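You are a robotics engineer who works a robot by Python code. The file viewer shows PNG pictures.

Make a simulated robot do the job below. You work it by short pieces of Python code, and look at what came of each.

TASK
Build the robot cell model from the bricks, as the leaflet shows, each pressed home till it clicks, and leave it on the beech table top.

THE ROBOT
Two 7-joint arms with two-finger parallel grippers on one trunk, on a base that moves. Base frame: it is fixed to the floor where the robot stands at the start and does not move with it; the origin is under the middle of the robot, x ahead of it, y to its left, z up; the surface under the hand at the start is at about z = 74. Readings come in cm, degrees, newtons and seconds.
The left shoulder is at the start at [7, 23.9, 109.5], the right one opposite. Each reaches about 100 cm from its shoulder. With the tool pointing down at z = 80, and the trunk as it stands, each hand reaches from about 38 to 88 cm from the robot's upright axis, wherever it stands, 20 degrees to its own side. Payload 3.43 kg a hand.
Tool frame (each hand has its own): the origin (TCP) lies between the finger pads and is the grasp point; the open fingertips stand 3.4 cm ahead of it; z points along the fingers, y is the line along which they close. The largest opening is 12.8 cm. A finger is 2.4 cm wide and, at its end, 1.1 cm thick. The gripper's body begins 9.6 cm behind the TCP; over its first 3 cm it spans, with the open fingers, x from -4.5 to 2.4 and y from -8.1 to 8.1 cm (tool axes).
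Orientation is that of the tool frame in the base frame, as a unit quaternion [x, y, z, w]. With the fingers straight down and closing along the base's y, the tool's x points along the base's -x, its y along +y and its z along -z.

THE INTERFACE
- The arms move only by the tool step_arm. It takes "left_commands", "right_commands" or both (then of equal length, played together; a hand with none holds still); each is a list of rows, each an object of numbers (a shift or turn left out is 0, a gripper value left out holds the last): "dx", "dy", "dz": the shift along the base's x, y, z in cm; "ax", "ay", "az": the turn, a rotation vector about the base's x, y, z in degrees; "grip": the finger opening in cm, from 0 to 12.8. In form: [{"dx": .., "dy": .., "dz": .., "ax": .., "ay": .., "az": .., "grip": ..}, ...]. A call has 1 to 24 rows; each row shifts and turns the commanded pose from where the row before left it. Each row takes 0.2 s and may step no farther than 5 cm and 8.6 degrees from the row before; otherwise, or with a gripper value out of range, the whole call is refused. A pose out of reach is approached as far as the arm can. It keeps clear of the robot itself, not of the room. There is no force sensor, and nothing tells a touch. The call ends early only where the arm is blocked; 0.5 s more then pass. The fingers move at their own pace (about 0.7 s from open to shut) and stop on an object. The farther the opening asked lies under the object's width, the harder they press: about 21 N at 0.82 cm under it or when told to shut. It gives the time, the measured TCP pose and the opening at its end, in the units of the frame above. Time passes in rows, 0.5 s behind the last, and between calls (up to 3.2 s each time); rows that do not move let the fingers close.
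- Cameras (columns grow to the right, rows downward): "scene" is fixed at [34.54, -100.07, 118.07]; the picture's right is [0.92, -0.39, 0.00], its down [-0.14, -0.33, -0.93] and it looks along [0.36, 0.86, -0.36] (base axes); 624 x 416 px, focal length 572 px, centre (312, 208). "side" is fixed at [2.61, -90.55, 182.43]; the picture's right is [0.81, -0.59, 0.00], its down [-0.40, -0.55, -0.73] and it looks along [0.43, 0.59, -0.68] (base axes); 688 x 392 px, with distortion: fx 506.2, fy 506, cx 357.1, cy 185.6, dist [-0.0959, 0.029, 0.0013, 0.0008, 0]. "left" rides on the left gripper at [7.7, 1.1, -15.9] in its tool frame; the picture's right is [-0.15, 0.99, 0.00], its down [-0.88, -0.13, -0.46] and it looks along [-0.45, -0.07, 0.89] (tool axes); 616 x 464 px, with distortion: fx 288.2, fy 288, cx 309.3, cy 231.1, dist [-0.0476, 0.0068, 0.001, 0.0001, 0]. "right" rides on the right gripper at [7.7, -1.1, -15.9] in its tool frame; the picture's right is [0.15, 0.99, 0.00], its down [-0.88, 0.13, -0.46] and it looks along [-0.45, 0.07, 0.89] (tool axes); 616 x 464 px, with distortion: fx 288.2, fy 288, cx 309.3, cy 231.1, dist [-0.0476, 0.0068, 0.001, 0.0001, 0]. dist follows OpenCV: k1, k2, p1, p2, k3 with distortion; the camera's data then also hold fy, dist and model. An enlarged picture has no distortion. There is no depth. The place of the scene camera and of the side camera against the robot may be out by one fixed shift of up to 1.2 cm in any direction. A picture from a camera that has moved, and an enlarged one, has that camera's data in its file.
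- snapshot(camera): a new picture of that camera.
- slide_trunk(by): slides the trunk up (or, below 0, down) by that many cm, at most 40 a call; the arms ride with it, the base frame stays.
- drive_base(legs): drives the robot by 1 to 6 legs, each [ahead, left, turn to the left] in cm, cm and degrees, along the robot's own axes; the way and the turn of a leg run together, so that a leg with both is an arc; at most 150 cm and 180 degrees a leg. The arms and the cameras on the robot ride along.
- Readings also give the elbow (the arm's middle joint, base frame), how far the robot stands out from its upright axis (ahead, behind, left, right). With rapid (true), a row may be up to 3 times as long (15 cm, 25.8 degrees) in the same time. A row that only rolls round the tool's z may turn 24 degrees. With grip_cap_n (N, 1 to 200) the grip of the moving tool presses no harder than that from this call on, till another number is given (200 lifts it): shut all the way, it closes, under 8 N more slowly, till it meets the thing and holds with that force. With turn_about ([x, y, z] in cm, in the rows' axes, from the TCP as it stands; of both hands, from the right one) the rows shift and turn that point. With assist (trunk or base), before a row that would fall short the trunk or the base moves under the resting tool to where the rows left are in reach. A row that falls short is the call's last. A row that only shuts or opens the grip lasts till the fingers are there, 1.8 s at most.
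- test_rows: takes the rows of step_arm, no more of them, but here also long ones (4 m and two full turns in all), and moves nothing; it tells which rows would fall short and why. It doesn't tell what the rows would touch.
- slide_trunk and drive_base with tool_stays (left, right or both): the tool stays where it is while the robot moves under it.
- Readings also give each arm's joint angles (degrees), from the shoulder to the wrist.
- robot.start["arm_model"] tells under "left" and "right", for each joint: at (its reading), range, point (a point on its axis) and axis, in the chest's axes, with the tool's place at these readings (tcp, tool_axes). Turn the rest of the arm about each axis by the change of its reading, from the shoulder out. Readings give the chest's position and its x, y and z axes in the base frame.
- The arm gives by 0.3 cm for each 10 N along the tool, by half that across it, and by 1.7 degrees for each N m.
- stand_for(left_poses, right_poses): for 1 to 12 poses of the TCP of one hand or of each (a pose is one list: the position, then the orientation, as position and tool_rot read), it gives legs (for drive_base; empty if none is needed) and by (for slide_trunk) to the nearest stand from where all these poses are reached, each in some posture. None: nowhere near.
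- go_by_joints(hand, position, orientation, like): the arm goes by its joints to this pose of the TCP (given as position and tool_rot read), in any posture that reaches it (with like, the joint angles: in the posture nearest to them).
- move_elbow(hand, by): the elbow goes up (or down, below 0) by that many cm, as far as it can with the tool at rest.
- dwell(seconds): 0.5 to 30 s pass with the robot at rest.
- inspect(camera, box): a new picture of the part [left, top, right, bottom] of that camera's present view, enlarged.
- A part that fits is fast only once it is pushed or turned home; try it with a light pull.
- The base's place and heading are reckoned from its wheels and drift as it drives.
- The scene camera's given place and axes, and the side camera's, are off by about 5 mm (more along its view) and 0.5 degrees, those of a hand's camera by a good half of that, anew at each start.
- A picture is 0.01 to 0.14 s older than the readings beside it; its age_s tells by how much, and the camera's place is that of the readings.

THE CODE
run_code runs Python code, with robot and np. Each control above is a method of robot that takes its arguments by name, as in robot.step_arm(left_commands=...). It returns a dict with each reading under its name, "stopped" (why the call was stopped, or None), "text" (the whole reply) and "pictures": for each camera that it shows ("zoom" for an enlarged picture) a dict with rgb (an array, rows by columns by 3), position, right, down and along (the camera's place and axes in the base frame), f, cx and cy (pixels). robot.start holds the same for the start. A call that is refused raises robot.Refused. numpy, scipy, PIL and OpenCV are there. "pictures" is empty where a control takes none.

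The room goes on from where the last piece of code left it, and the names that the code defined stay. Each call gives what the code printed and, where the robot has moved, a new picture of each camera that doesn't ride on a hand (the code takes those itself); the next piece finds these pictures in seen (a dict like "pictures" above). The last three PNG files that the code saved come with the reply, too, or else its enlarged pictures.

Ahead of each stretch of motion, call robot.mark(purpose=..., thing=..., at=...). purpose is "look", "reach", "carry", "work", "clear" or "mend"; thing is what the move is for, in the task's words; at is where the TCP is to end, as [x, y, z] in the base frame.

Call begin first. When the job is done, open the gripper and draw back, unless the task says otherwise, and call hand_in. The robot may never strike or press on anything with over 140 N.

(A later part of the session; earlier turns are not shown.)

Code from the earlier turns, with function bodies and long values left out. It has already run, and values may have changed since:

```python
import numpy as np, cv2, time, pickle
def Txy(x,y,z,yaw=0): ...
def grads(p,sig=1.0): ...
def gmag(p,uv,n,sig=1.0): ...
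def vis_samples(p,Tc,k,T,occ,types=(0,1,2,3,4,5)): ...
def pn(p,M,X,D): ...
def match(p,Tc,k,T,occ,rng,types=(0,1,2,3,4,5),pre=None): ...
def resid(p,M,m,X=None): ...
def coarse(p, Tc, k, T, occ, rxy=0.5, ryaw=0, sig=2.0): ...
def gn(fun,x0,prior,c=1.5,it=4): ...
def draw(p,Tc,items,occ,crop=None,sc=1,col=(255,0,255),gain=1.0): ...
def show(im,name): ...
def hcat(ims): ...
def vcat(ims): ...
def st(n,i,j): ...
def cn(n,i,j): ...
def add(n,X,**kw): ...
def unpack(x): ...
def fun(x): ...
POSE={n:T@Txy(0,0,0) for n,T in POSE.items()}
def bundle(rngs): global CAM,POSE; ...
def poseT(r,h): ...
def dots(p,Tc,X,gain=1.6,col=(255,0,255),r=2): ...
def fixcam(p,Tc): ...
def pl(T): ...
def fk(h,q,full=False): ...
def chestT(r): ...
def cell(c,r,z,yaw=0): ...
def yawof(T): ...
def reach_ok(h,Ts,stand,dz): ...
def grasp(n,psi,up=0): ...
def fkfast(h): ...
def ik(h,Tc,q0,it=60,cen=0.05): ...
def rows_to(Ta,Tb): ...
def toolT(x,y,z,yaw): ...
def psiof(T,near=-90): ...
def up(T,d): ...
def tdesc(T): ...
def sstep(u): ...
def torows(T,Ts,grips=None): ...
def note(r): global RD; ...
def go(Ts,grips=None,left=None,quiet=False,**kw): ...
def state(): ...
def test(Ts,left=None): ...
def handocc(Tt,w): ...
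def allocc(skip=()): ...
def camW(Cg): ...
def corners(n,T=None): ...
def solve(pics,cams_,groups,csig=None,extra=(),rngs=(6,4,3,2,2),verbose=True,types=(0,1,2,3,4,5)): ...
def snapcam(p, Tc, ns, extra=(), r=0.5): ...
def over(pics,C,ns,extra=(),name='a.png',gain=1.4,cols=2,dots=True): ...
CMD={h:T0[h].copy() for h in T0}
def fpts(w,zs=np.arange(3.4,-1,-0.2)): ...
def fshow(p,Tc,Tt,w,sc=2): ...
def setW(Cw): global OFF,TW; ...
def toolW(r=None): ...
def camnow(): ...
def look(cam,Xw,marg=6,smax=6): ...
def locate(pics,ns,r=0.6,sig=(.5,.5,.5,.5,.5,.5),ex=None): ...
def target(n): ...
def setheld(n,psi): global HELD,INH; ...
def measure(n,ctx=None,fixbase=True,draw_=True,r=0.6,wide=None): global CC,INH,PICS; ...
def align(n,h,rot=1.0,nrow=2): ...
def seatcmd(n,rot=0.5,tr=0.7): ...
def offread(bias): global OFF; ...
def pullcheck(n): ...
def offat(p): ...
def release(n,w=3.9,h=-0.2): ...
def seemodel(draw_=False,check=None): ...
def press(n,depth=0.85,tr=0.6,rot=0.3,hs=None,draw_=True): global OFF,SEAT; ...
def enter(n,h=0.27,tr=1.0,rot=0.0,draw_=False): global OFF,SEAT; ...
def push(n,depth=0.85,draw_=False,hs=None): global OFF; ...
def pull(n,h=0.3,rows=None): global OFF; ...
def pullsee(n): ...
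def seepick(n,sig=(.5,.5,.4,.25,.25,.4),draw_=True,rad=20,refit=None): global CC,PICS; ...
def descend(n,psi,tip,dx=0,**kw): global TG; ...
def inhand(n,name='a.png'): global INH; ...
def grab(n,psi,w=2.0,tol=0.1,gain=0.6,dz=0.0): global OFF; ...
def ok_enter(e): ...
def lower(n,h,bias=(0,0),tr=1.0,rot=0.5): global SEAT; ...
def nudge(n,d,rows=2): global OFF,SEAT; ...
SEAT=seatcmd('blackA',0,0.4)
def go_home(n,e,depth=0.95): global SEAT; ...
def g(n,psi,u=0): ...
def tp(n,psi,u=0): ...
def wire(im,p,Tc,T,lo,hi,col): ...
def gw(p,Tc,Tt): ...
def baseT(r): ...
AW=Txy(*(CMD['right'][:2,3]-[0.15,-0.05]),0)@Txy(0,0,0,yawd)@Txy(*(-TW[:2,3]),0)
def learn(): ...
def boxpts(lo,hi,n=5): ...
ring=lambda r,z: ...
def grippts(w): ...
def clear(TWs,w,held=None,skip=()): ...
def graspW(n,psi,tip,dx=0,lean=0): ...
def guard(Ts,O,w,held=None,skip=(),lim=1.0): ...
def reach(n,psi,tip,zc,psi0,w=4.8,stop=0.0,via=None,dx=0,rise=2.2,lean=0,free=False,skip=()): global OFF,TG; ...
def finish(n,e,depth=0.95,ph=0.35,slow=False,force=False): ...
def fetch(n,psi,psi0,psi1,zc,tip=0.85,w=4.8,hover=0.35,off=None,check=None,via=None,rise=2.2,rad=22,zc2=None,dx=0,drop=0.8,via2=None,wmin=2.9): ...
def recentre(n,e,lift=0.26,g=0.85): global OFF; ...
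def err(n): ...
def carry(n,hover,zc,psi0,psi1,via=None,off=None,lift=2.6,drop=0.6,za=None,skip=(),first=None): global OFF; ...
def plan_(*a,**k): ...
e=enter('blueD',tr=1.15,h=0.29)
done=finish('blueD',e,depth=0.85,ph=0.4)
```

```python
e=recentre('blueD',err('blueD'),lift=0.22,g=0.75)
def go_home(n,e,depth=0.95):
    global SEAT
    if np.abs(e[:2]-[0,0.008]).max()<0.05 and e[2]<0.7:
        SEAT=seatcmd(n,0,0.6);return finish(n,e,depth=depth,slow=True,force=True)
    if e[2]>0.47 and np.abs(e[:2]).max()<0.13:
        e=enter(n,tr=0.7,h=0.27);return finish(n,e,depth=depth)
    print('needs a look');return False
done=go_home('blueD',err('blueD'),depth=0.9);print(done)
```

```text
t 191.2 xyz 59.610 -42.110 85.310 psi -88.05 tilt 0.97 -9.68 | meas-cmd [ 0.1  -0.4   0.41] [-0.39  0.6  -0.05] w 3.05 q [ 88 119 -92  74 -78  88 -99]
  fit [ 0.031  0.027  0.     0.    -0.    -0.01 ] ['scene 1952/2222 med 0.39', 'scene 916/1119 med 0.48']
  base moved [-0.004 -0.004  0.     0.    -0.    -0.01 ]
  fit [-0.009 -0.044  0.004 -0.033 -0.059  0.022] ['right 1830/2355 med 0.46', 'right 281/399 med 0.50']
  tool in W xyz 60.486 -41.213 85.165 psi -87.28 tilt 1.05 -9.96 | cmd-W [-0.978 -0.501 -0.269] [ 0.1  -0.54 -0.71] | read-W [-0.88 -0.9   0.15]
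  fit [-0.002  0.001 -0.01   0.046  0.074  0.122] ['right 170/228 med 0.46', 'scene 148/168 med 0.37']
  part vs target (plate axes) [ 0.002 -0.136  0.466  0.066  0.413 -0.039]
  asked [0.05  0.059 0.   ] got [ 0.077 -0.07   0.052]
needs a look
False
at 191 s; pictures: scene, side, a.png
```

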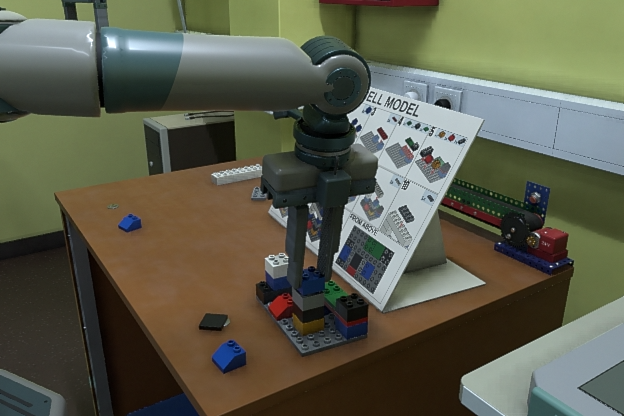

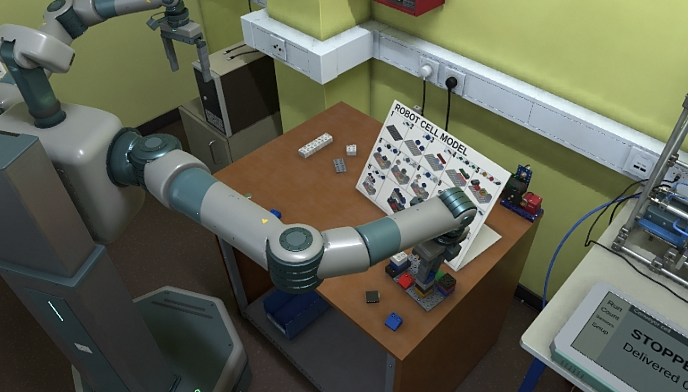

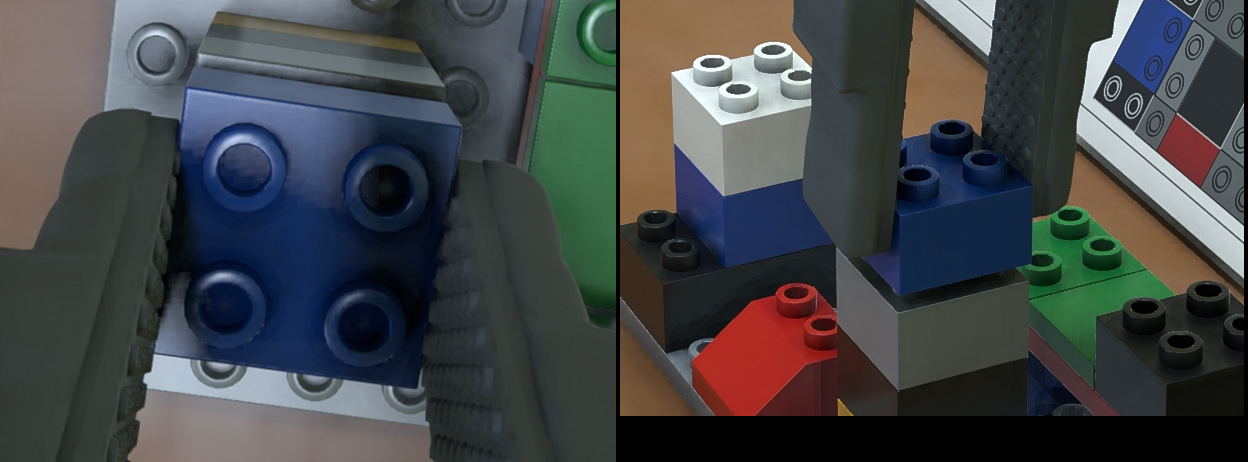

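```python
def step1(n,g=0.8,h=0.52):
    e=err(n);d=-POSE['base'][:3,:3]@np.r_[e[0],e[1]-0.008,0]*g;d[2]=h-e[2];c0=CMD['right'].copy();w0=TW[:3,3].copy()
    go([Txy(*d)@c0]);e=measure(n,draw_=False);print('  asked',d,'got',TW[:3,3]-w0);show(hcat([PICS[1]['rgb'],PICS[3]['rgb']]),'a.png');return e
e=step1('blueD')
def quick(n,depth=0.95):
    global SEAT
    SEAT=seatcmd(n,0,0.6);e=push(n,hs=(0.33,0.15,-0.1,-0.45*depth,-depth))
    if abs(e[2])>0.04: print('NOT HOME');return False
    l,g=pull(n,0.38,rows=(-0.3,0.38));return l>0.06 and abs(g)<0.04
done=quick('blueD',0.9) if np.abs(e[:2]-[0,.008]).max()<0.05 else None;print(done)
```

```text
t 191.7 xyz 59.730 -41.750 85.290 psi -88.05 tilt 0.97 -9.68 | meas-cmd [ 0.23 -0.15  0.34] [-0.39  0.6  -0.05] w 3.05 q [ 88 119 -92  75 -78  88 -98]
  fit [-0.018 -0.017 -0.     0.    -0.     0.008] ['scene 1995/2224 med 0.38', 'scene 926/1121 med 0.46']
  base moved [ 0.003  0.002 -0.     0.    -0.     0.008]
  fit [-0.008 -0.014 -0.031 -0.066  0.019 -0.074] ['right 1823/2318 med 0.45', 'right 297/403 med 0.49']
  tool in W xyz 60.502 -41.036 85.242 psi -87.20 tilt 1.05 -9.89 | cmd-W [-1.001 -0.563 -0.293] [ 0.16 -0.53 -0.78] | read-W [-0.77 -0.71  0.05]
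  fit [-0.002  0.001 -0.002  0.02   0.009 -0.062] ['right 165/228 med 0.43', 'scene 148/168 med 0.39']
  part vs target (plate axes) [ 0.021  0.034  0.541  0.018  0.416 -0.034]
  asked [-0.007  0.115  0.054] got [0.016 0.177 0.078]
t 193.3 xyz 59.620 -41.870 84.730 psi -87.97 tilt 0.74 -9.91 | meas-cmd [ 0.13 -0.25  1.22] [-0.15  0.35  0.  ] w 3.05 q [ 88 119 -94  74 -78  87 -99]
  fit [ 0.025  0.005 -0.     0.    -0.    -0.01 ] ['scene 1935/2168 med 0.39', 'scene 902/1097 med 0.48']
  base moved [-0.01  -0.027 -0.     0.    -0.    -0.01 ]
  fit [ 0.032 -0.019  0.059  0.126 -0.173  0.058] ['right 1818/2330 med 0.47', 'right 305/408 med 0.47']
  tool in W xyz 60.463 -41.101 84.695 psi -87.25 tilt 0.80 -9.99 | cmd-W [-0.969 -0.517 -1.186] [ 0.06 -0.28 -0.71] | read-W [-0.84 -0.77  0.04]
  fit [-0.006  0.004  0.005  0.081  0.206  0.029] ['right 177/228 med 0.40', 'scene 147/167 med 0.37']
  part vs target (plate axes) [ 0.003  0.008 -0.001  0.187  0.372 -0.065]
  slip [-0.01  0.    0.    0.08  0.21  0.03]
t 194.3 xyz 59.550 -41.720 84.940 psi -87.97 tilt 0.98 -9.67 | meas-cmd [ 0.06 -0.1   0.15] [-0.39  0.59  0.03] w 3.05 q [ 87 119 -93  75 -78  87 -98]
  fit [ 0.004 -0.002  0.01   0.083  0.252  0.066] ['scene 139/170 med 0.53']
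  PULL: model lifted under the part by 0.126, part above its seat 0.010 [-0.16  0.1   0.13 -0.13  0.13  0.01]
True
at 194 s; pictures: scene, side, a.png, b.png
```

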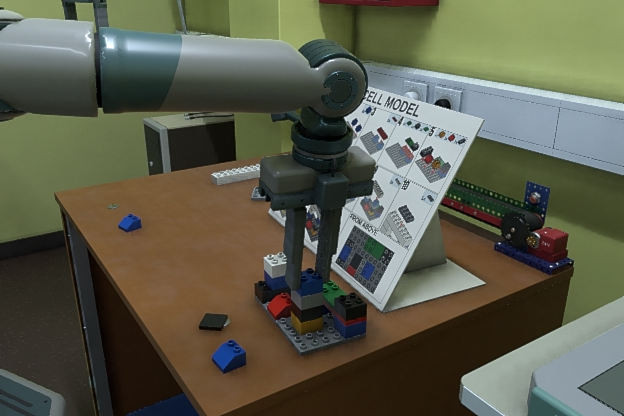

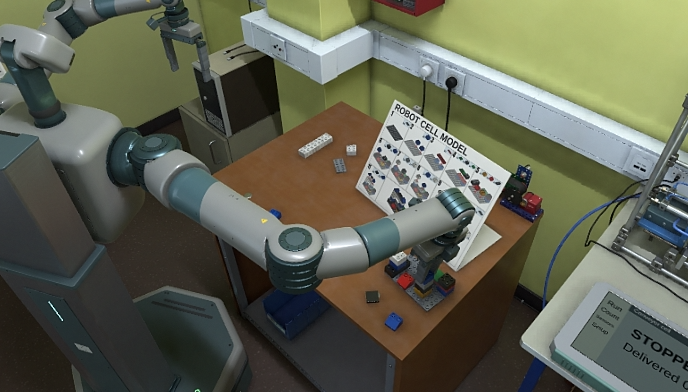

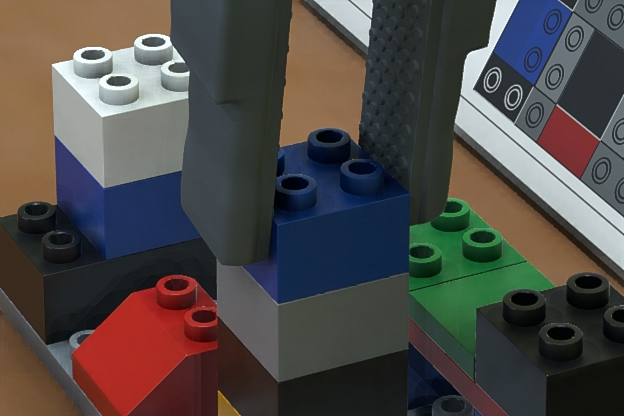

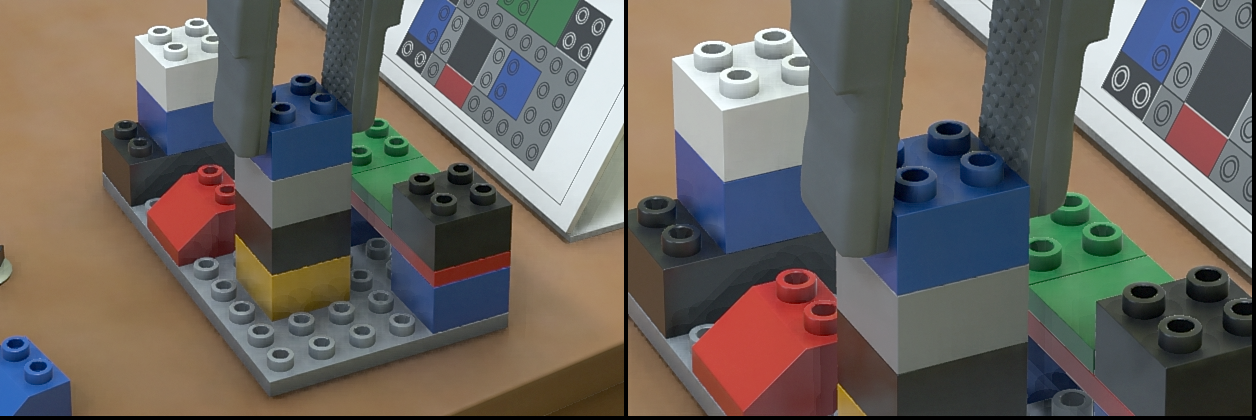

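```python
release('blueD',h=-0.05)
e=fetch('whiteB',-125.3,-87,-87,89,check='blueD',zc2=88,via=[(64,2)],via2=[(64,2)],off=np.array([0.2,-0.02,-0.2]),rise=2.5,hover=0.3)
print(CMD['right'][:3,3]-(AW@TW)[:3,3])
```

```text
rows 18 {'duct': 16.2, 'leaf': 3.48, 'parts': (2.52, 'greyP')}
t 199.5 xyz 78.890 15.250 78.510 psi -126.00 tilt 0.56 0.16 | meas-cmd [ 0.16 -0.23  0.4 ] [-0.16  0.56  0.24] w 4.75 q [ 77  60 -81  78 -96  87   2]
  base moved [-0.106  0.066  0.038] xyz 61.700 -37.122 74.048 yaw 3.00 tilt(nx,ny) -0.00 0.00
  fit [ 0.008 -0.003 -0.     0.05   0.344 -0.014] ['scene 250/263 med 0.28', 'scene 258/263 med 0.32']
  fit [ 0.021  0.013 -0.051 -0.357 -0.107 -0.265] ['right 163/253 med 0.59', 'right 1059/1201 med 0.21']
  tool in W xyz 78.781 16.354 78.339 psi -125.16 tilt 0.35 0.22 | cmd-W [-0.052 -0.876 -0.23 ] [ 0.22 -0.35 -1.09] | read-W [ 0.11 -1.1   0.17]
  fit [-0.001 -0.001 -0.     0.     0.     0.05 ] ['right 167/253 med 0.57', 'right 207/253 med 0.21', 'scene 129/261 med 0.40']
   whiteB xyz 78.668 16.452 74.048 yaw -35.29 tilt(nx,ny) -0.00 -0.00
  used ['whiteB', 'white8', 'greyP'] | tool vs grasp (tool axes) [-0.02  0.15 -0.04  0.16 -0.39 -0.19]
t 200.1 xyz 78.880 15.250 78.320 psi -126.41 tilt 0.51 0.26 | meas-cmd [ 0.15 -0.23  0.21] [-0.26  0.51 -0.17] w 3.05 q [ 77  60 -81  78 -96  87   2]
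  held whiteB tool psi at target -87.0
  fit [ 0.004  0.017  0.025  0.343 -0.107  0.212] ['right 165/230 med 0.53']
  in hand [ 0.07  -0.034  4.251  0.178  0.729 -0.21 ] tips above bottom 0.85
  rows 18 {'duct': 16.25, 'leaf': 4.02, 'parts': (0.33, 'whiteA')}
t 204.3 xyz 59.130 -31.630 85.520 psi -88.22 tilt 0.39 1.22 | meas-cmd [ 0.05 -0.19  0.29] [-0.5   0.59 -0.11] w 3.05 q [ 81 120 -87 101 -88  85 -72]
  fit [ 0.001 -0.005  0.     0.     0.    -0.025] ['scene 2109/2443 med 0.40', 'scene 356/441 med 0.54']
  base moved [ 0.006  0.     0.     0.     0.    -0.025]
  fit [ 0.033  0.003 -0.112 -0.147 -0.398  0.01 ] ['right 1059/1305 med 0.40', 'right 256/392 med 0.51']
  tool in W xyz 59.745 -30.850 85.527 psi -87.40 tilt 0.10 0.93 | cmd-W [-0.661 -0.592 -0.297] [ 0.21 -0.31 -0.7 ] | read-W [-0.62 -0.78 -0.01]
  fit [ 0.013 -0.011 -0.025 -0.03  -0.122 -0.006] ['right 158/229 med 0.38', 'scene 177/196 med 0.37']
  part vs target (plate axes) [-0.065 -0.044  0.802 -0.226  0.201 -0.174]
[ 0.244 -0.    -0.297]
at 204 s; pictures: scene, side, a.png
```

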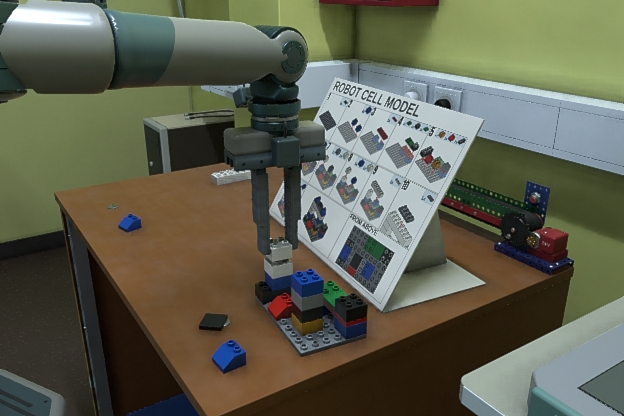

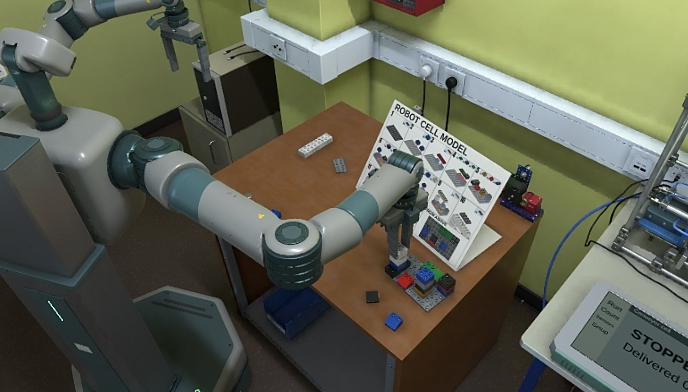

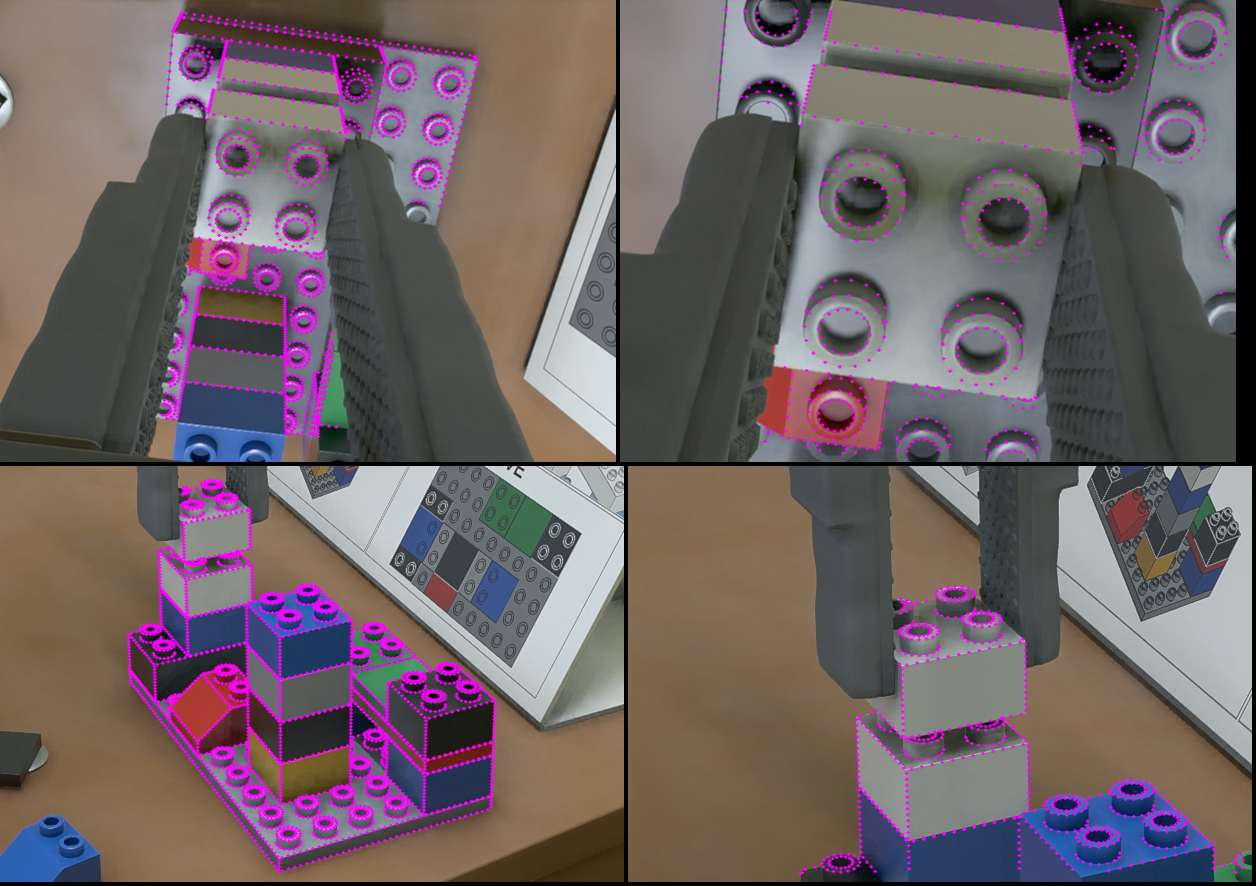

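```python
def seat(n,depth=0.95,g0=0.6,bias=(0,0.008)):
    for i in range(3):
        e=err(n);cen=np.abs(e[:2]-bias).max()<0.045
        if cen and e[2]<0.62: return quick(n,depth)
        if e[2]<0.445: print('on the studs');return False
        step1(n,g=g0 if i==0 else 0.7,h=0.53)
    e=err(n)
    return quick(n,depth) if np.abs(e[:2]-bias).max()<0.05 else False
done=seat('whiteB');print(done)
```

```text
t 205.3 xyz 59.320 -31.830 85.320 psi -88.22 tilt 0.22 1.22 | meas-cmd [ 0.2  -0.42  0.36] [-0.5   0.43 -0.11] w 3.05 q [ 82 120 -88 101 -88  85 -73]
  fit [-0.002 -0.003  0.     0.     0.     0.   ] ['scene 2131/2412 med 0.39', 'scene 343/421 med 0.54']
  base moved [ 0.    -0.001  0.     0.     0.     0.   ]
  fit [ 0.034  0.008  0.107  0.026 -0.041  0.011] ['right 1035/1274 med 0.42', 'right 260/369 med 0.45']
  tool in W xyz 59.891 -30.901 85.165 psi -87.43 tilt 0.14 0.91 | cmd-W [-0.77  -0.507 -0.207] [ 0.19 -0.35 -0.68] | read-W [-0.57 -0.93  0.16]
  fit [-0.012  0.012  0.025  0.047  0.061 -0.12 ] ['right 150/231 med 0.42', 'scene 174/194 med 0.37']
  part vs target (plate axes) [ 0.063 -0.088  0.464 -0.158  0.296 -0.323]
  asked [ 0.037  0.033 -0.272] got [ 0.146 -0.051 -0.362]
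t 205.7 xyz 59.270 -31.780 85.370 psi -88.22 tilt 0.23 1.06 | meas-cmd [ 0.2  -0.44  0.35] [-0.33  0.43 -0.11] w 3.05 q [ 82 120 -88 101 -88  85 -72]
  fit [-0.002 -0.002  0.     0.     0.     0.006] ['scene 2133/2412 med 0.39', 'scene 345/422 med 0.54']
  base moved [-0.    -0.     0.     0.     0.     0.006]
  fit [ 0.018 -0.012  0.01   0.011 -0.014  0.006] ['right 1054/1269 med 0.42', 'right 251/373 med 0.54']
  tool in W xyz 59.827 -30.861 85.216 psi -87.44 tilt 0.15 0.90 | cmd-W [-0.753 -0.483 -0.192] [ 0.18 -0.36 -0.66] | read-W [-0.56 -0.92  0.15]
  fit [ 0.009 -0.009 -0.01  -0.076 -0.091  0.038] ['right 157/229 med 0.42', 'scene 174/195 med 0.37']
  part vs target (plate axes) [ 0.01  -0.052  0.505 -0.224  0.217 -0.302]
  asked [-0.047  0.065  0.066] got [-0.063  0.04   0.051]
t 206.1 xyz 59.110 -31.460 85.330 psi -88.22 tilt 0.23 1.06 | meas-cmd [ 0.05 -0.16  0.28] [-0.33  0.43 -0.11] w 3.05 q [ 82 120 -88 101 -88  85 -72]
  fit [-0.002 -0.003 -0.     0.     0.    -0.002] ['scene 2124/2414 med 0.40', 'scene 360/424 med 0.52']
  base moved [-0.    -0.002 -0.     0.     0.    -0.002]
  fit [ 0.004  0.007 -0.055  0.012  0.004  0.022] ['right 1044/1249 med 0.40', 'right 257/373 med 0.54']
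  tool in W xyz 59.786 -30.735 85.293 psi -87.46 tilt 0.14 0.89 | cmd-W [-0.721 -0.567 -0.245] [ 0.17 -0.35 -0.65] | read-W [-0.68 -0.72  0.04]
  fit [-0.004  0.004  0.002  0.037  0.095 -0.116] ['right 158/231 med 0.44', 'scene 176/195 med 0.36']
  part vs target (plate axes) [-0.027  0.083  0.584 -0.174  0.299 -0.435]
  asked [-0.01   0.042  0.025] got [-0.042  0.126  0.077]
False
at 206 s; pictures: scene, side, a.png
```

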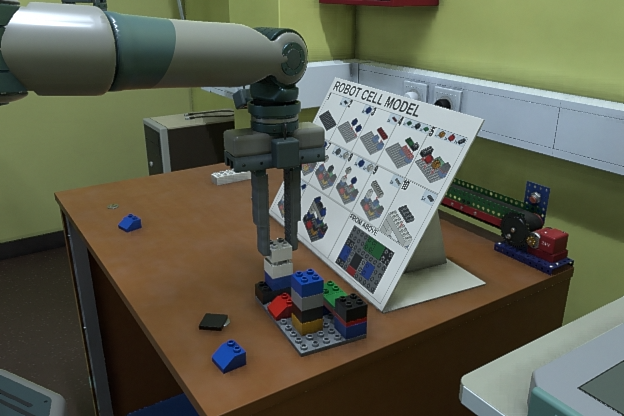

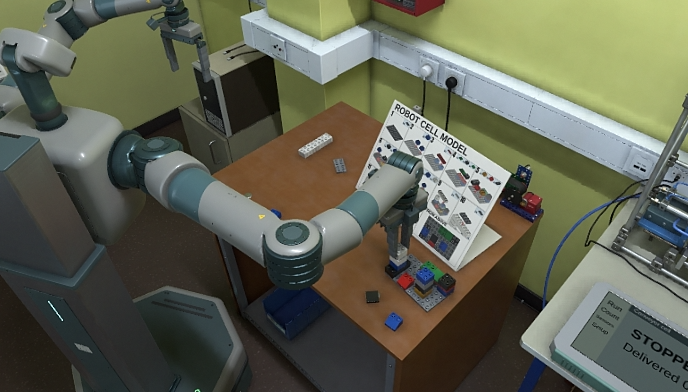

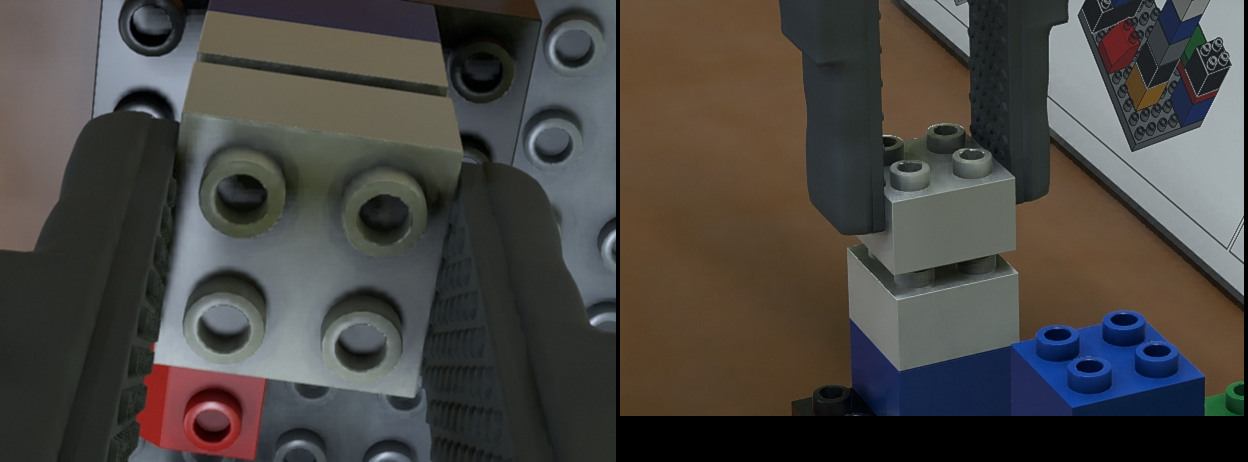

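```python
e=enter('whiteB',tr=0.75,h=0.27,rot=0.6)
done=finish('whiteB',e,ph=0.38);print(done)
```

```text
t 207.2 xyz 59.140 -31.560 85.150 psi -87.73 tilt -0.26 0.89 | meas-cmd [ 0.06 -0.19  0.42] [-0.28  0.12  0.12] w 3.05 q [ 82 120 -88 101 -88  84 -73]
  fit [0.014 0.    0.    0.    0.    0.209] ['scene 2091/2392 med 0.40', 'scene 337/417 med 0.52']
  base moved [-0.045  0.061  0.     0.     0.     0.209]
  fit [-0.048  0.005 -0.082  0.012  0.475 -0.024] ['right 988/1205 med 0.40', 'right 253/367 med 0.58']
  tool in W xyz 59.695 -30.761 85.053 psi -86.96 tilt -0.44 0.68 | cmd-W [-0.617 -0.609 -0.32 ] [ 0.08  0.05 -0.89] | read-W [-0.56 -0.8   0.1 ]
  fit [ 0.     0.004  0.007 -0.069 -0.005  0.05 ] ['right 163/230 med 0.43', 'scene 179/194 med 0.39']
  part vs target (plate axes) [-0.007  0.022  0.352 -0.066 -0.289 -0.092]
  asked [ 0.013 -0.068 -0.314] got [-0.09  -0.026 -0.24 ]
t 208.2 xyz 59.040 -31.530 84.680 psi -87.73 tilt -0.26 0.72 | meas-cmd [-0.04 -0.16  1.17] [-0.11  0.13  0.12] w 3.05 q [ 82 120 -89 101 -88  83 -73]
  fit [ 0.004 -0.    -0.     0.     0.     0.001] ['scene 2099/2378 med 0.41', 'scene 340/408 med 0.50']
  base moved [-0.002 -0.006 -0.     0.     0.     0.001]
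  fit [-0.034 -0.03   0.09  -0.129  0.163  0.228] ['right 1021/1236 med 0.42', 'right 265/366 med 0.54']
  tool in W xyz 59.716 -30.773 84.653 psi -87.00 tilt -0.42 0.71 | cmd-W [-0.638 -0.597 -1.14 ] [ 0.1   0.03 -0.85] | read-W [-0.68 -0.76  0.03]
  fit [-0.01   0.004  0.039 -0.067  0.354  0.043] ['right 142/229 med 0.51', 'scene 162/194 med 0.42']
  part vs target (plate axes) [ 0.002  0.018 -0.009 -0.156  0.087 -0.085]
  slip [-0.01  0.    0.04 -0.07  0.35  0.04]
t 209.2 xyz 59.310 -31.630 85.240 psi -87.81 tilt -0.25 0.56 | meas-cmd [ 0.23 -0.26  0.4 ] [0.05 0.13 0.04] w 3.05 q [ 82 120 -87 101 -88  84 -73]
  fit [-0.004  0.002  0.022 -0.055 -0.204 -0.09 ] ['scene 168/200 med 0.59']
  PULL: model lifted under the part by 0.437, part above its seat 0.022 [ 0.12 -0.06  0.44  0.41  0.32  0.02]
True
at 209 s; pictures: scene, side, a.png, b.png
```

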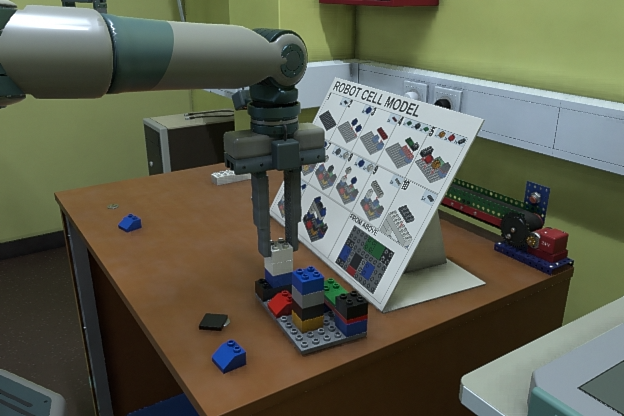

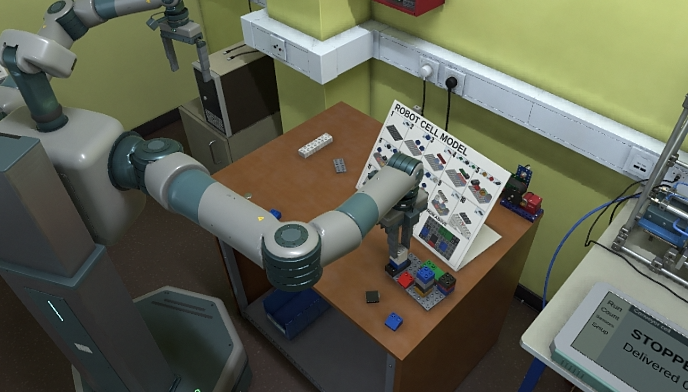

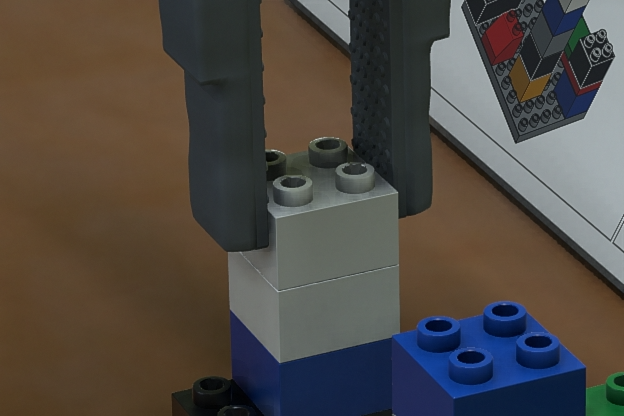

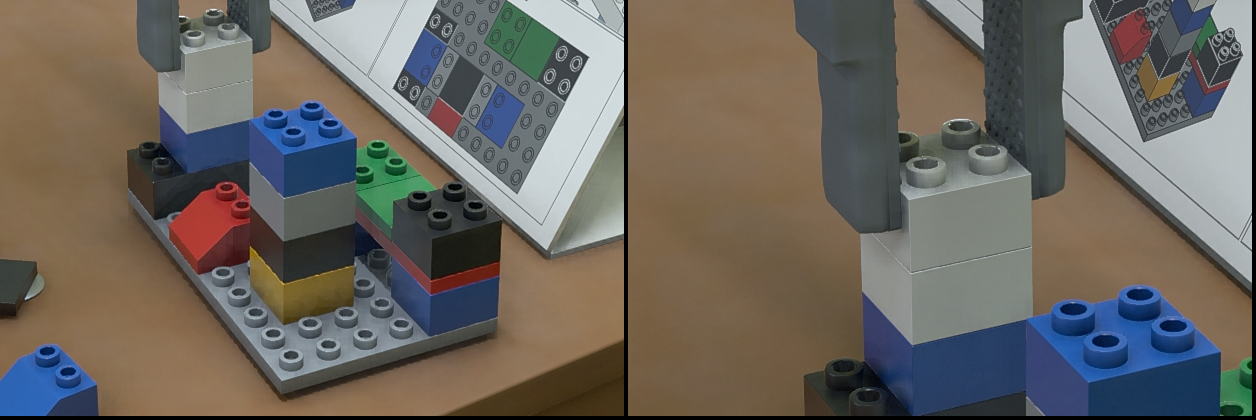

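```python
release('whiteB',h=-0.15)
e=fetch('white8',-170.1,-87,-87,88.5,check='whiteB',zc2=90,via2=[(61,0,89)],off=np.array([0.17,0.0,-0.22]),rise=2.3,hover=0.35,tip=0.75)
print(CMD['right'][:3,3]-(AW@TW)[:3,3])
```

```text
rows 17 {'duct': 12.85, 'leaf': 4.23, 'parts': (4.02, 'whiteA')}
t 214.3 xyz 70.560 24.850 78.420 psi -171.05 tilt 0.59 -0.18 | meas-cmd [-0.04 -0.17  0.37] [ 0.18  0.59 -0.04] w 4.77 q [ 77  55 -81  91 -97  88  65]
  base moved [ 0.123 -0.034 -0.111] xyz 61.781 -37.098 74.048 yaw 3.08 tilt(nx,ny) -0.00 0.00
  fit [-0.001  0.001  0.014 -0.323 -0.201  0.057] ['scene 246/261 med 0.36', 'scene 257/261 med 0.33']
  fit [-0.009  0.013 -0.108 -0.355 -0.132 -0.01 ] ['right 723/842 med 0.33', 'right 1084/1239 med 0.27']
  tool in W xyz 70.324 25.931 78.291 psi -170.16 tilt 0.38 -0.00 | cmd-W [ 0.272 -0.914 -0.239] [-0.01 -0.38 -0.85] | read-W [ 0.24 -1.08  0.13]
  fit [ 0.001  0.    -0.     0.     0.     0.038] ['right 710/821 med 0.31', 'right 716/821 med 0.33', 'scene 565/638 med 0.33']
   white8 xyz 70.443 25.826 74.048 yaw -80.07 tilt(nx,ny) -0.00 -0.00
  used ['white8', 'greyP'] | tool vs grasp (tool axes) [-0.1  -0.12 -0.09  0.07 -0.37  0.05]
t 214.8 xyz 70.560 24.800 78.390 psi -171.05 tilt 0.59 -0.18 | meas-cmd [-0.04 -0.22  0.34] [ 0.18  0.59 -0.04] w 3.08 q [ 76  55 -81  91 -97  88  65]
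  held white8 tool psi at target -86.9
  fit [ 0.024  0.003  0.04   0.165 -0.48   0.511] ['right 670/798 med 0.31']
  in hand [ 0.135 -0.019  4.187 -0.195  0.536 -0.509] tips above bottom 0.79
  rows 21 {'duct': 12.89, 'leaf': 6.6, 'parts': (0.38, 'blueD')}
t 219.7 xyz 59.410 -36.550 87.450 psi -88.38 tilt 0.47 0.98 | meas-cmd [ 0.09 -0.27  0.33] [-0.44  0.29 -0.05] w 3.07 q [ 84 121 -86  93 -88  89 -80]
  fit [ 0.028  0.023 -0.     0.     0.    -0.04 ] ['scene 1973/2317 med 0.39', 'scene 379/506 med 0.45']
  base moved [-0.006 -0.008 -0.     0.     0.    -0.04 ]
  fit [ 0.016 -0.011 -0.031 -0.097 -0.164 -0.011] ['right 991/1217 med 0.39', 'right 892/1101 med 0.39']
  tool in W xyz 60.154 -35.708 87.356 psi -87.50 tilt 0.30 0.67 | cmd-W [-0.83  -0.571 -0.24 ] [ 0.12 -0.13 -0.83] | read-W [-0.74 -0.84  0.09]
  fit [-0.011 -0.011 -0.014 -0.253  0.052 -0.126] ['right 708/798 med 0.33', 'scene 549/579 med 0.34']
  part vs target (plate axes) [ 0.002 -0.04   0.786 -0.37   0.187 -0.15 ]
[ 0.151  0.027 -0.24 ]
at 220 s; pictures: scene, side, a.png
```

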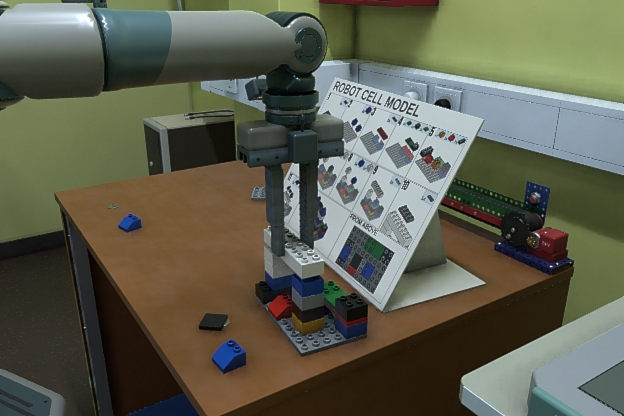

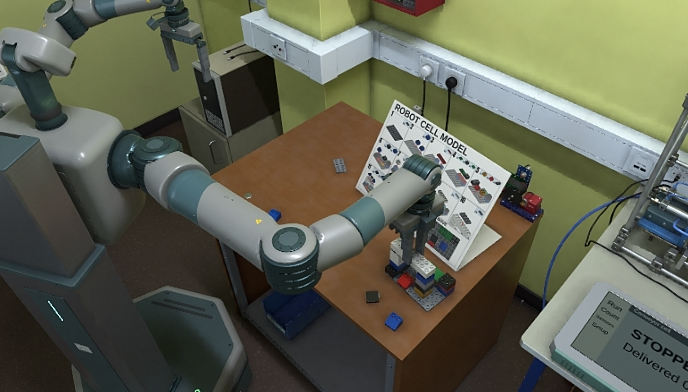

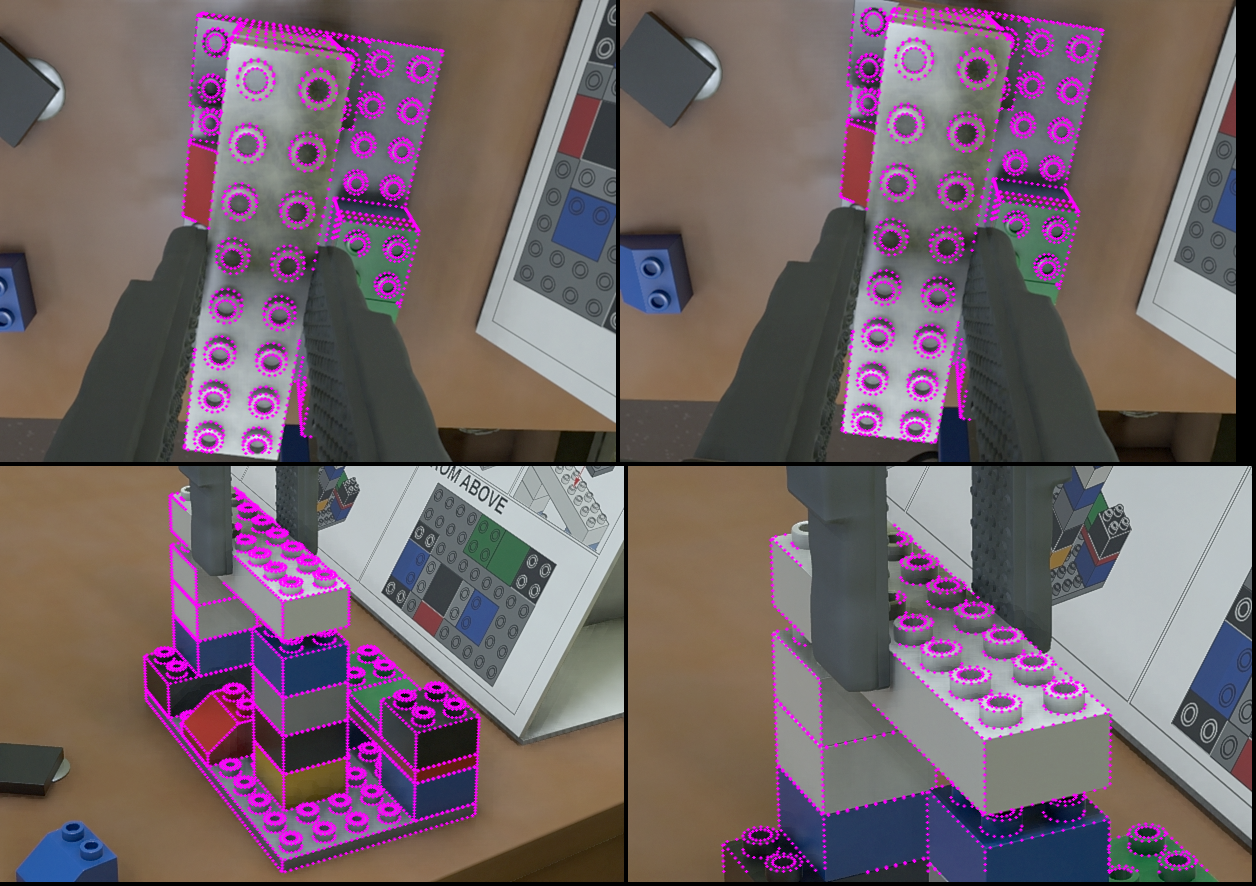

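```python
e=enter('white8',tr=0.7,h=0.27,rot=0.6)
done=finish('white8',e,depth=1.25,ph=0.35);print(done)
```

```text
t 220.5 xyz 59.380 -36.390 87.090 psi -88.54 tilt 0.32 0.49 | meas-cmd [ 0.06 -0.13  0.49] [-0.18  0.24 -0.3 ] w 3.07 q [ 84 121 -86  93 -88  89 -81]
  fit [-0.026 -0.025 -0.     0.     0.    -0.004] ['scene 1954/2255 med 0.41', 'scene 335/447 med 0.48']
  base moved [ 0.002  0.001 -0.     0.     0.    -0.004]
  fit [-0.043  0.05  -0.143  0.107  0.016  0.13 ] ['right 960/1216 med 0.41', 'right 902/1141 med 0.40']
  tool in W xyz 60.101 -35.626 86.993 psi -87.52 tilt 0.15 0.32 | cmd-W [-0.786 -0.639 -0.393] [ 0.01 -0.08 -0.72] | read-W [-0.72 -0.76  0.1 ]
  fit [ 0.003  0.004  0.006  0.065 -0.011  0.011] ['right 710/799 med 0.30', 'scene 553/582 med 0.32']
  part vs target (plate axes) [-0.032  0.072  0.429  0.033  0.006 -0.154]
  asked [-0.008  0.013 -0.516] got [-0.053  0.082 -0.363]
NOT CENTRED
False
at 220 s; pictures: scene, side, a.png
```

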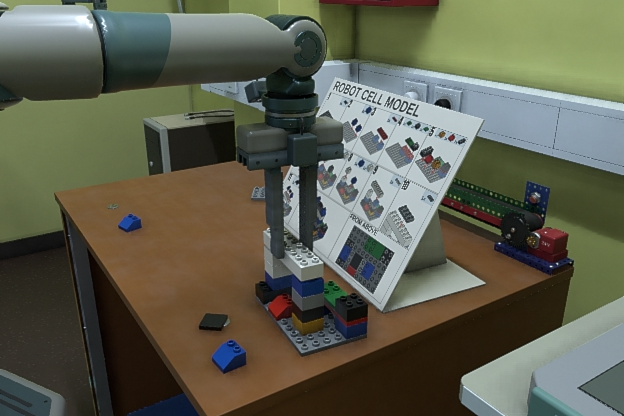

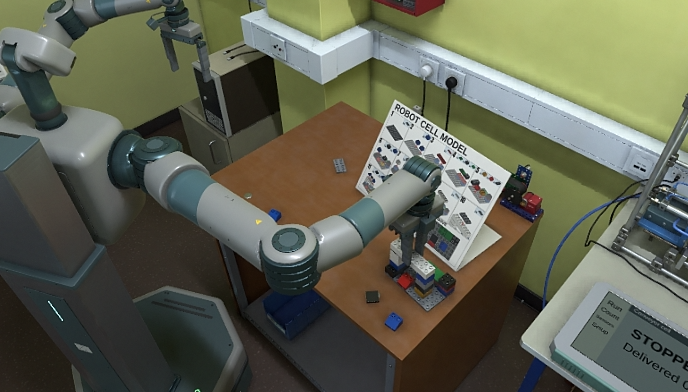

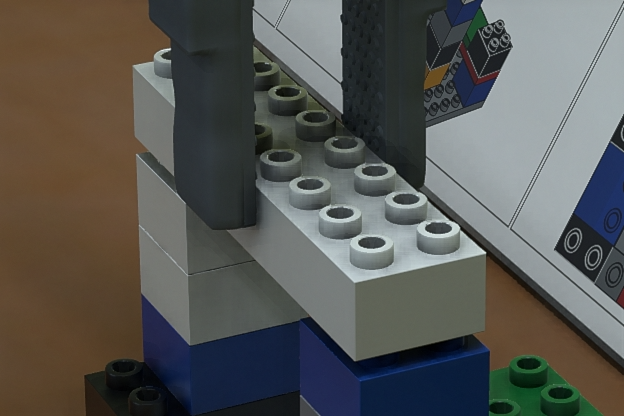

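```python
def hop(n,g=0.75,lift=0.3):
    global SEAT
    e=err(n);d=-POSE['base'][:3,:3]@np.r_[e[0],e[1]-0.008,0]*g;c0=CMD['right'].copy();w0=TW[:3,3].copy();D=Txy(d[0],d[1],0);SEAT=D@SEAT
    go([up(c0,lift),D@up(c0,lift),D@up(c0,0.5*lift),D@c0]);e=measure(n,draw_=False)
    print('  asked',d,'got',TW[:3,3]-w0);show(hcat([PICS[1]['rgb'],PICS[3]['rgb']]),'a.png');return e
e=hop('white8')
done=finish('white8',e,depth=1.25,ph=0.35);print(done)
```

```text
t 221.5 xyz 59.420 -36.400 87.040 psi -88.38 tilt 0.32 0.49 | meas-cmd [ 0.08 -0.09  0.44] [-0.18  0.24 -0.14] w 3.07 q [ 84 121 -86  93 -88  88 -81]
  fit [ 0.041  0.013 -0.     0.     0.    -0.246] ['scene 1970/2286 med 0.39', 'scene 359/464 med 0.46']
  base moved [ 0.007  0.045 -0.     0.     0.    -0.246]
  fit [ 0.01  -0.008  0.04  -0.08   0.008  0.017] ['right 978/1211 med 0.40', 'right 892/1107 med 0.39']
  tool in W xyz 60.140 -35.616 86.951 psi -87.53 tilt 0.12 0.40 | cmd-W [-0.798 -0.696 -0.351] [ 0.08 -0.05 -0.71] | read-W [-0.72 -0.78  0.09]
  fit [ 0.004 -0.003 -0.007  0.046  0.016  0.042] ['right 723/798 med 0.29', 'scene 561/581 med 0.32']
  part vs target (plate axes) [-0.001  0.02   0.38   0.001 -0.005  0.123]
  asked [ 0.027 -0.047  0.   ] got [ 0.039  0.01  -0.041]
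t 222.8 xyz 59.480 -36.440 86.360 psi -88.22 tilt -0.09 0.73 | meas-cmd [ 0.14 -0.13  1.28] [-0.41 -0.16  0.02] w 3.11 q [ 86 120 -88  93 -88  88 -81]
  fit [-0.025 -0.02  -0.    -0.     0.     0.017] ['scene 1943/2254 med 0.38', 'scene 331/430 med 0.46']
  base moved [-0.     0.002 -0.    -0.     0.     0.017]
  fit [-0.    -0.049  0.179 -0.064  0.426 -0.043] ['right 975/1209 med 0.36', 'right 891/1114 med 0.38']
  tool in W xyz 60.124 -35.616 86.437 psi -87.42 tilt -0.24 0.39 | cmd-W [-0.781 -0.696 -1.357] [ 0.08  0.31 -0.82] | read-W [-0.64 -0.82 -0.08]
  fit [-0.006 -0.004  0.148  0.113  0.189 -0.122] ['right 719/808 med 0.30', 'scene 573/599 med 0.31']
  part vs target (plate axes) [ 0.003  0.015  0.014  0.102 -0.175  0.095]
  slip [-0.01 -0.    0.15  0.11  0.19 -0.12]
t 223.7 xyz 59.320 -36.410 86.920 psi -88.38 tilt 0.40 0.41 | meas-cmd [-0.02 -0.1   0.24] [-0.1   0.33 -0.14] w 3.06 q [ 85 121 -87  93 -88  89 -81]
  fit [-0.    -0.     0.024  0.138 -0.062  0.028] ['scene 562/584 med 0.32']
  PULL: model lifted under the part by 0.413, part above its seat 0.024 [-0.09  0.03  0.41  0.05  0.38 -0.07]
True
at 224 s; pictures: scene, side, a.png, b.png
```

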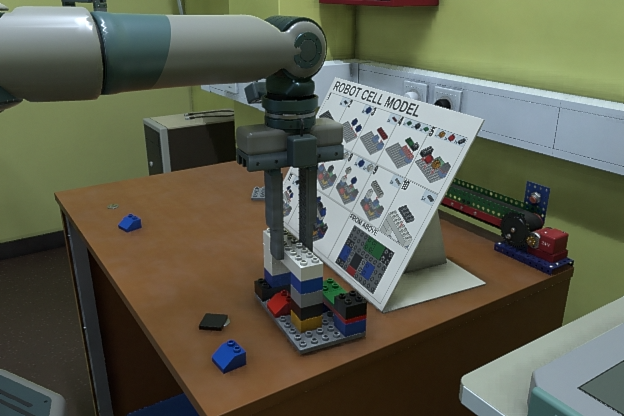

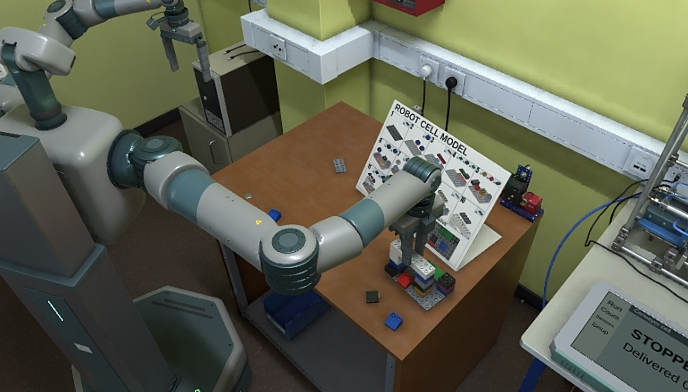

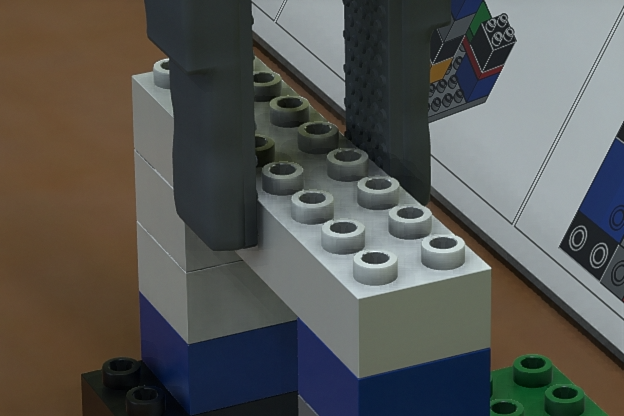

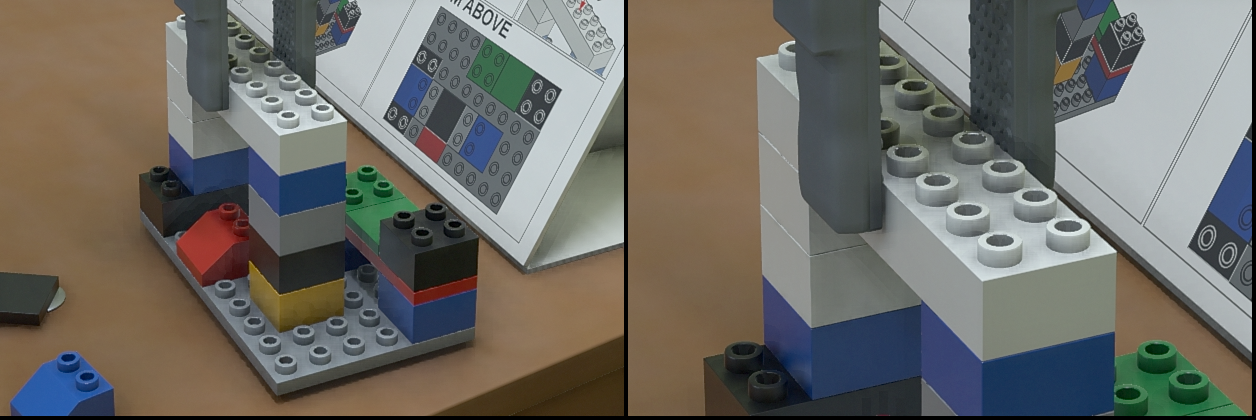

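```python
release('white8',h=-0.28)
reach('greyP',-113.4,0.13,90.5,-87,w=4.4,stop=0.7,via=[(62,-4)],rise=2.5)
seemodel(check='white8',draw_=True);seepick('greyP',rad=20,refit=[.1,.1,.001,.001,.001,1])
```

```text
rows 15 {'duct': 21.81, 'leaf': 3.96, 'parts': (3.78, 'whiteB')}
t 228.6 xyz 71.350 11.830 78.310 psi -114.50 tilt 0.35 0.09 | meas-cmd [ 0.05 -0.19  0.21] [-0.09  0.35 -0.16] w 4.34 q [ 75  70 -81  98 -96  85   0]
  base moved [-0.083 -0.008 -0.093] xyz 61.698 -37.070 74.048 yaw 2.71 tilt(nx,ny) -0.00 0.00
  fit [ 0.001 -0.001  0.008  0.061 -0.003  0.068] ['scene 790/844 med 0.38', 'scene 826/844 med 0.28']
  fit [ 0.005  0.004  0.026 -0.38   0.143  0.048] ['right 334/451 med 0.52', 'right 330/451 med 0.51']
  tool in W xyz 71.189 12.922 78.245 psi -113.42 tilt -0.05 0.41 | cmd-W [ 0.109 -0.902 -0.142] [ 0.41  0.04 -0.92] | read-W [ 0.16 -1.09  0.06]
  fit [-0.001 -0.     0.     0.     0.    -0.004] ['right 331/451 med 0.52', 'right 333/451 med 0.50', 'scene 376/422 med 0.44']
   greyP xyz 71.340 12.843 74.048 yaw -23.44 tilt(nx,ny) -0.00 -0.00
  used ['greyP'] | tool vs grasp (tool axes) [ 0.01 -0.17 -0.67 -0.2  -0.35 -0.02]
at 229 s; pictures: scene, side, c.png, a.png
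```

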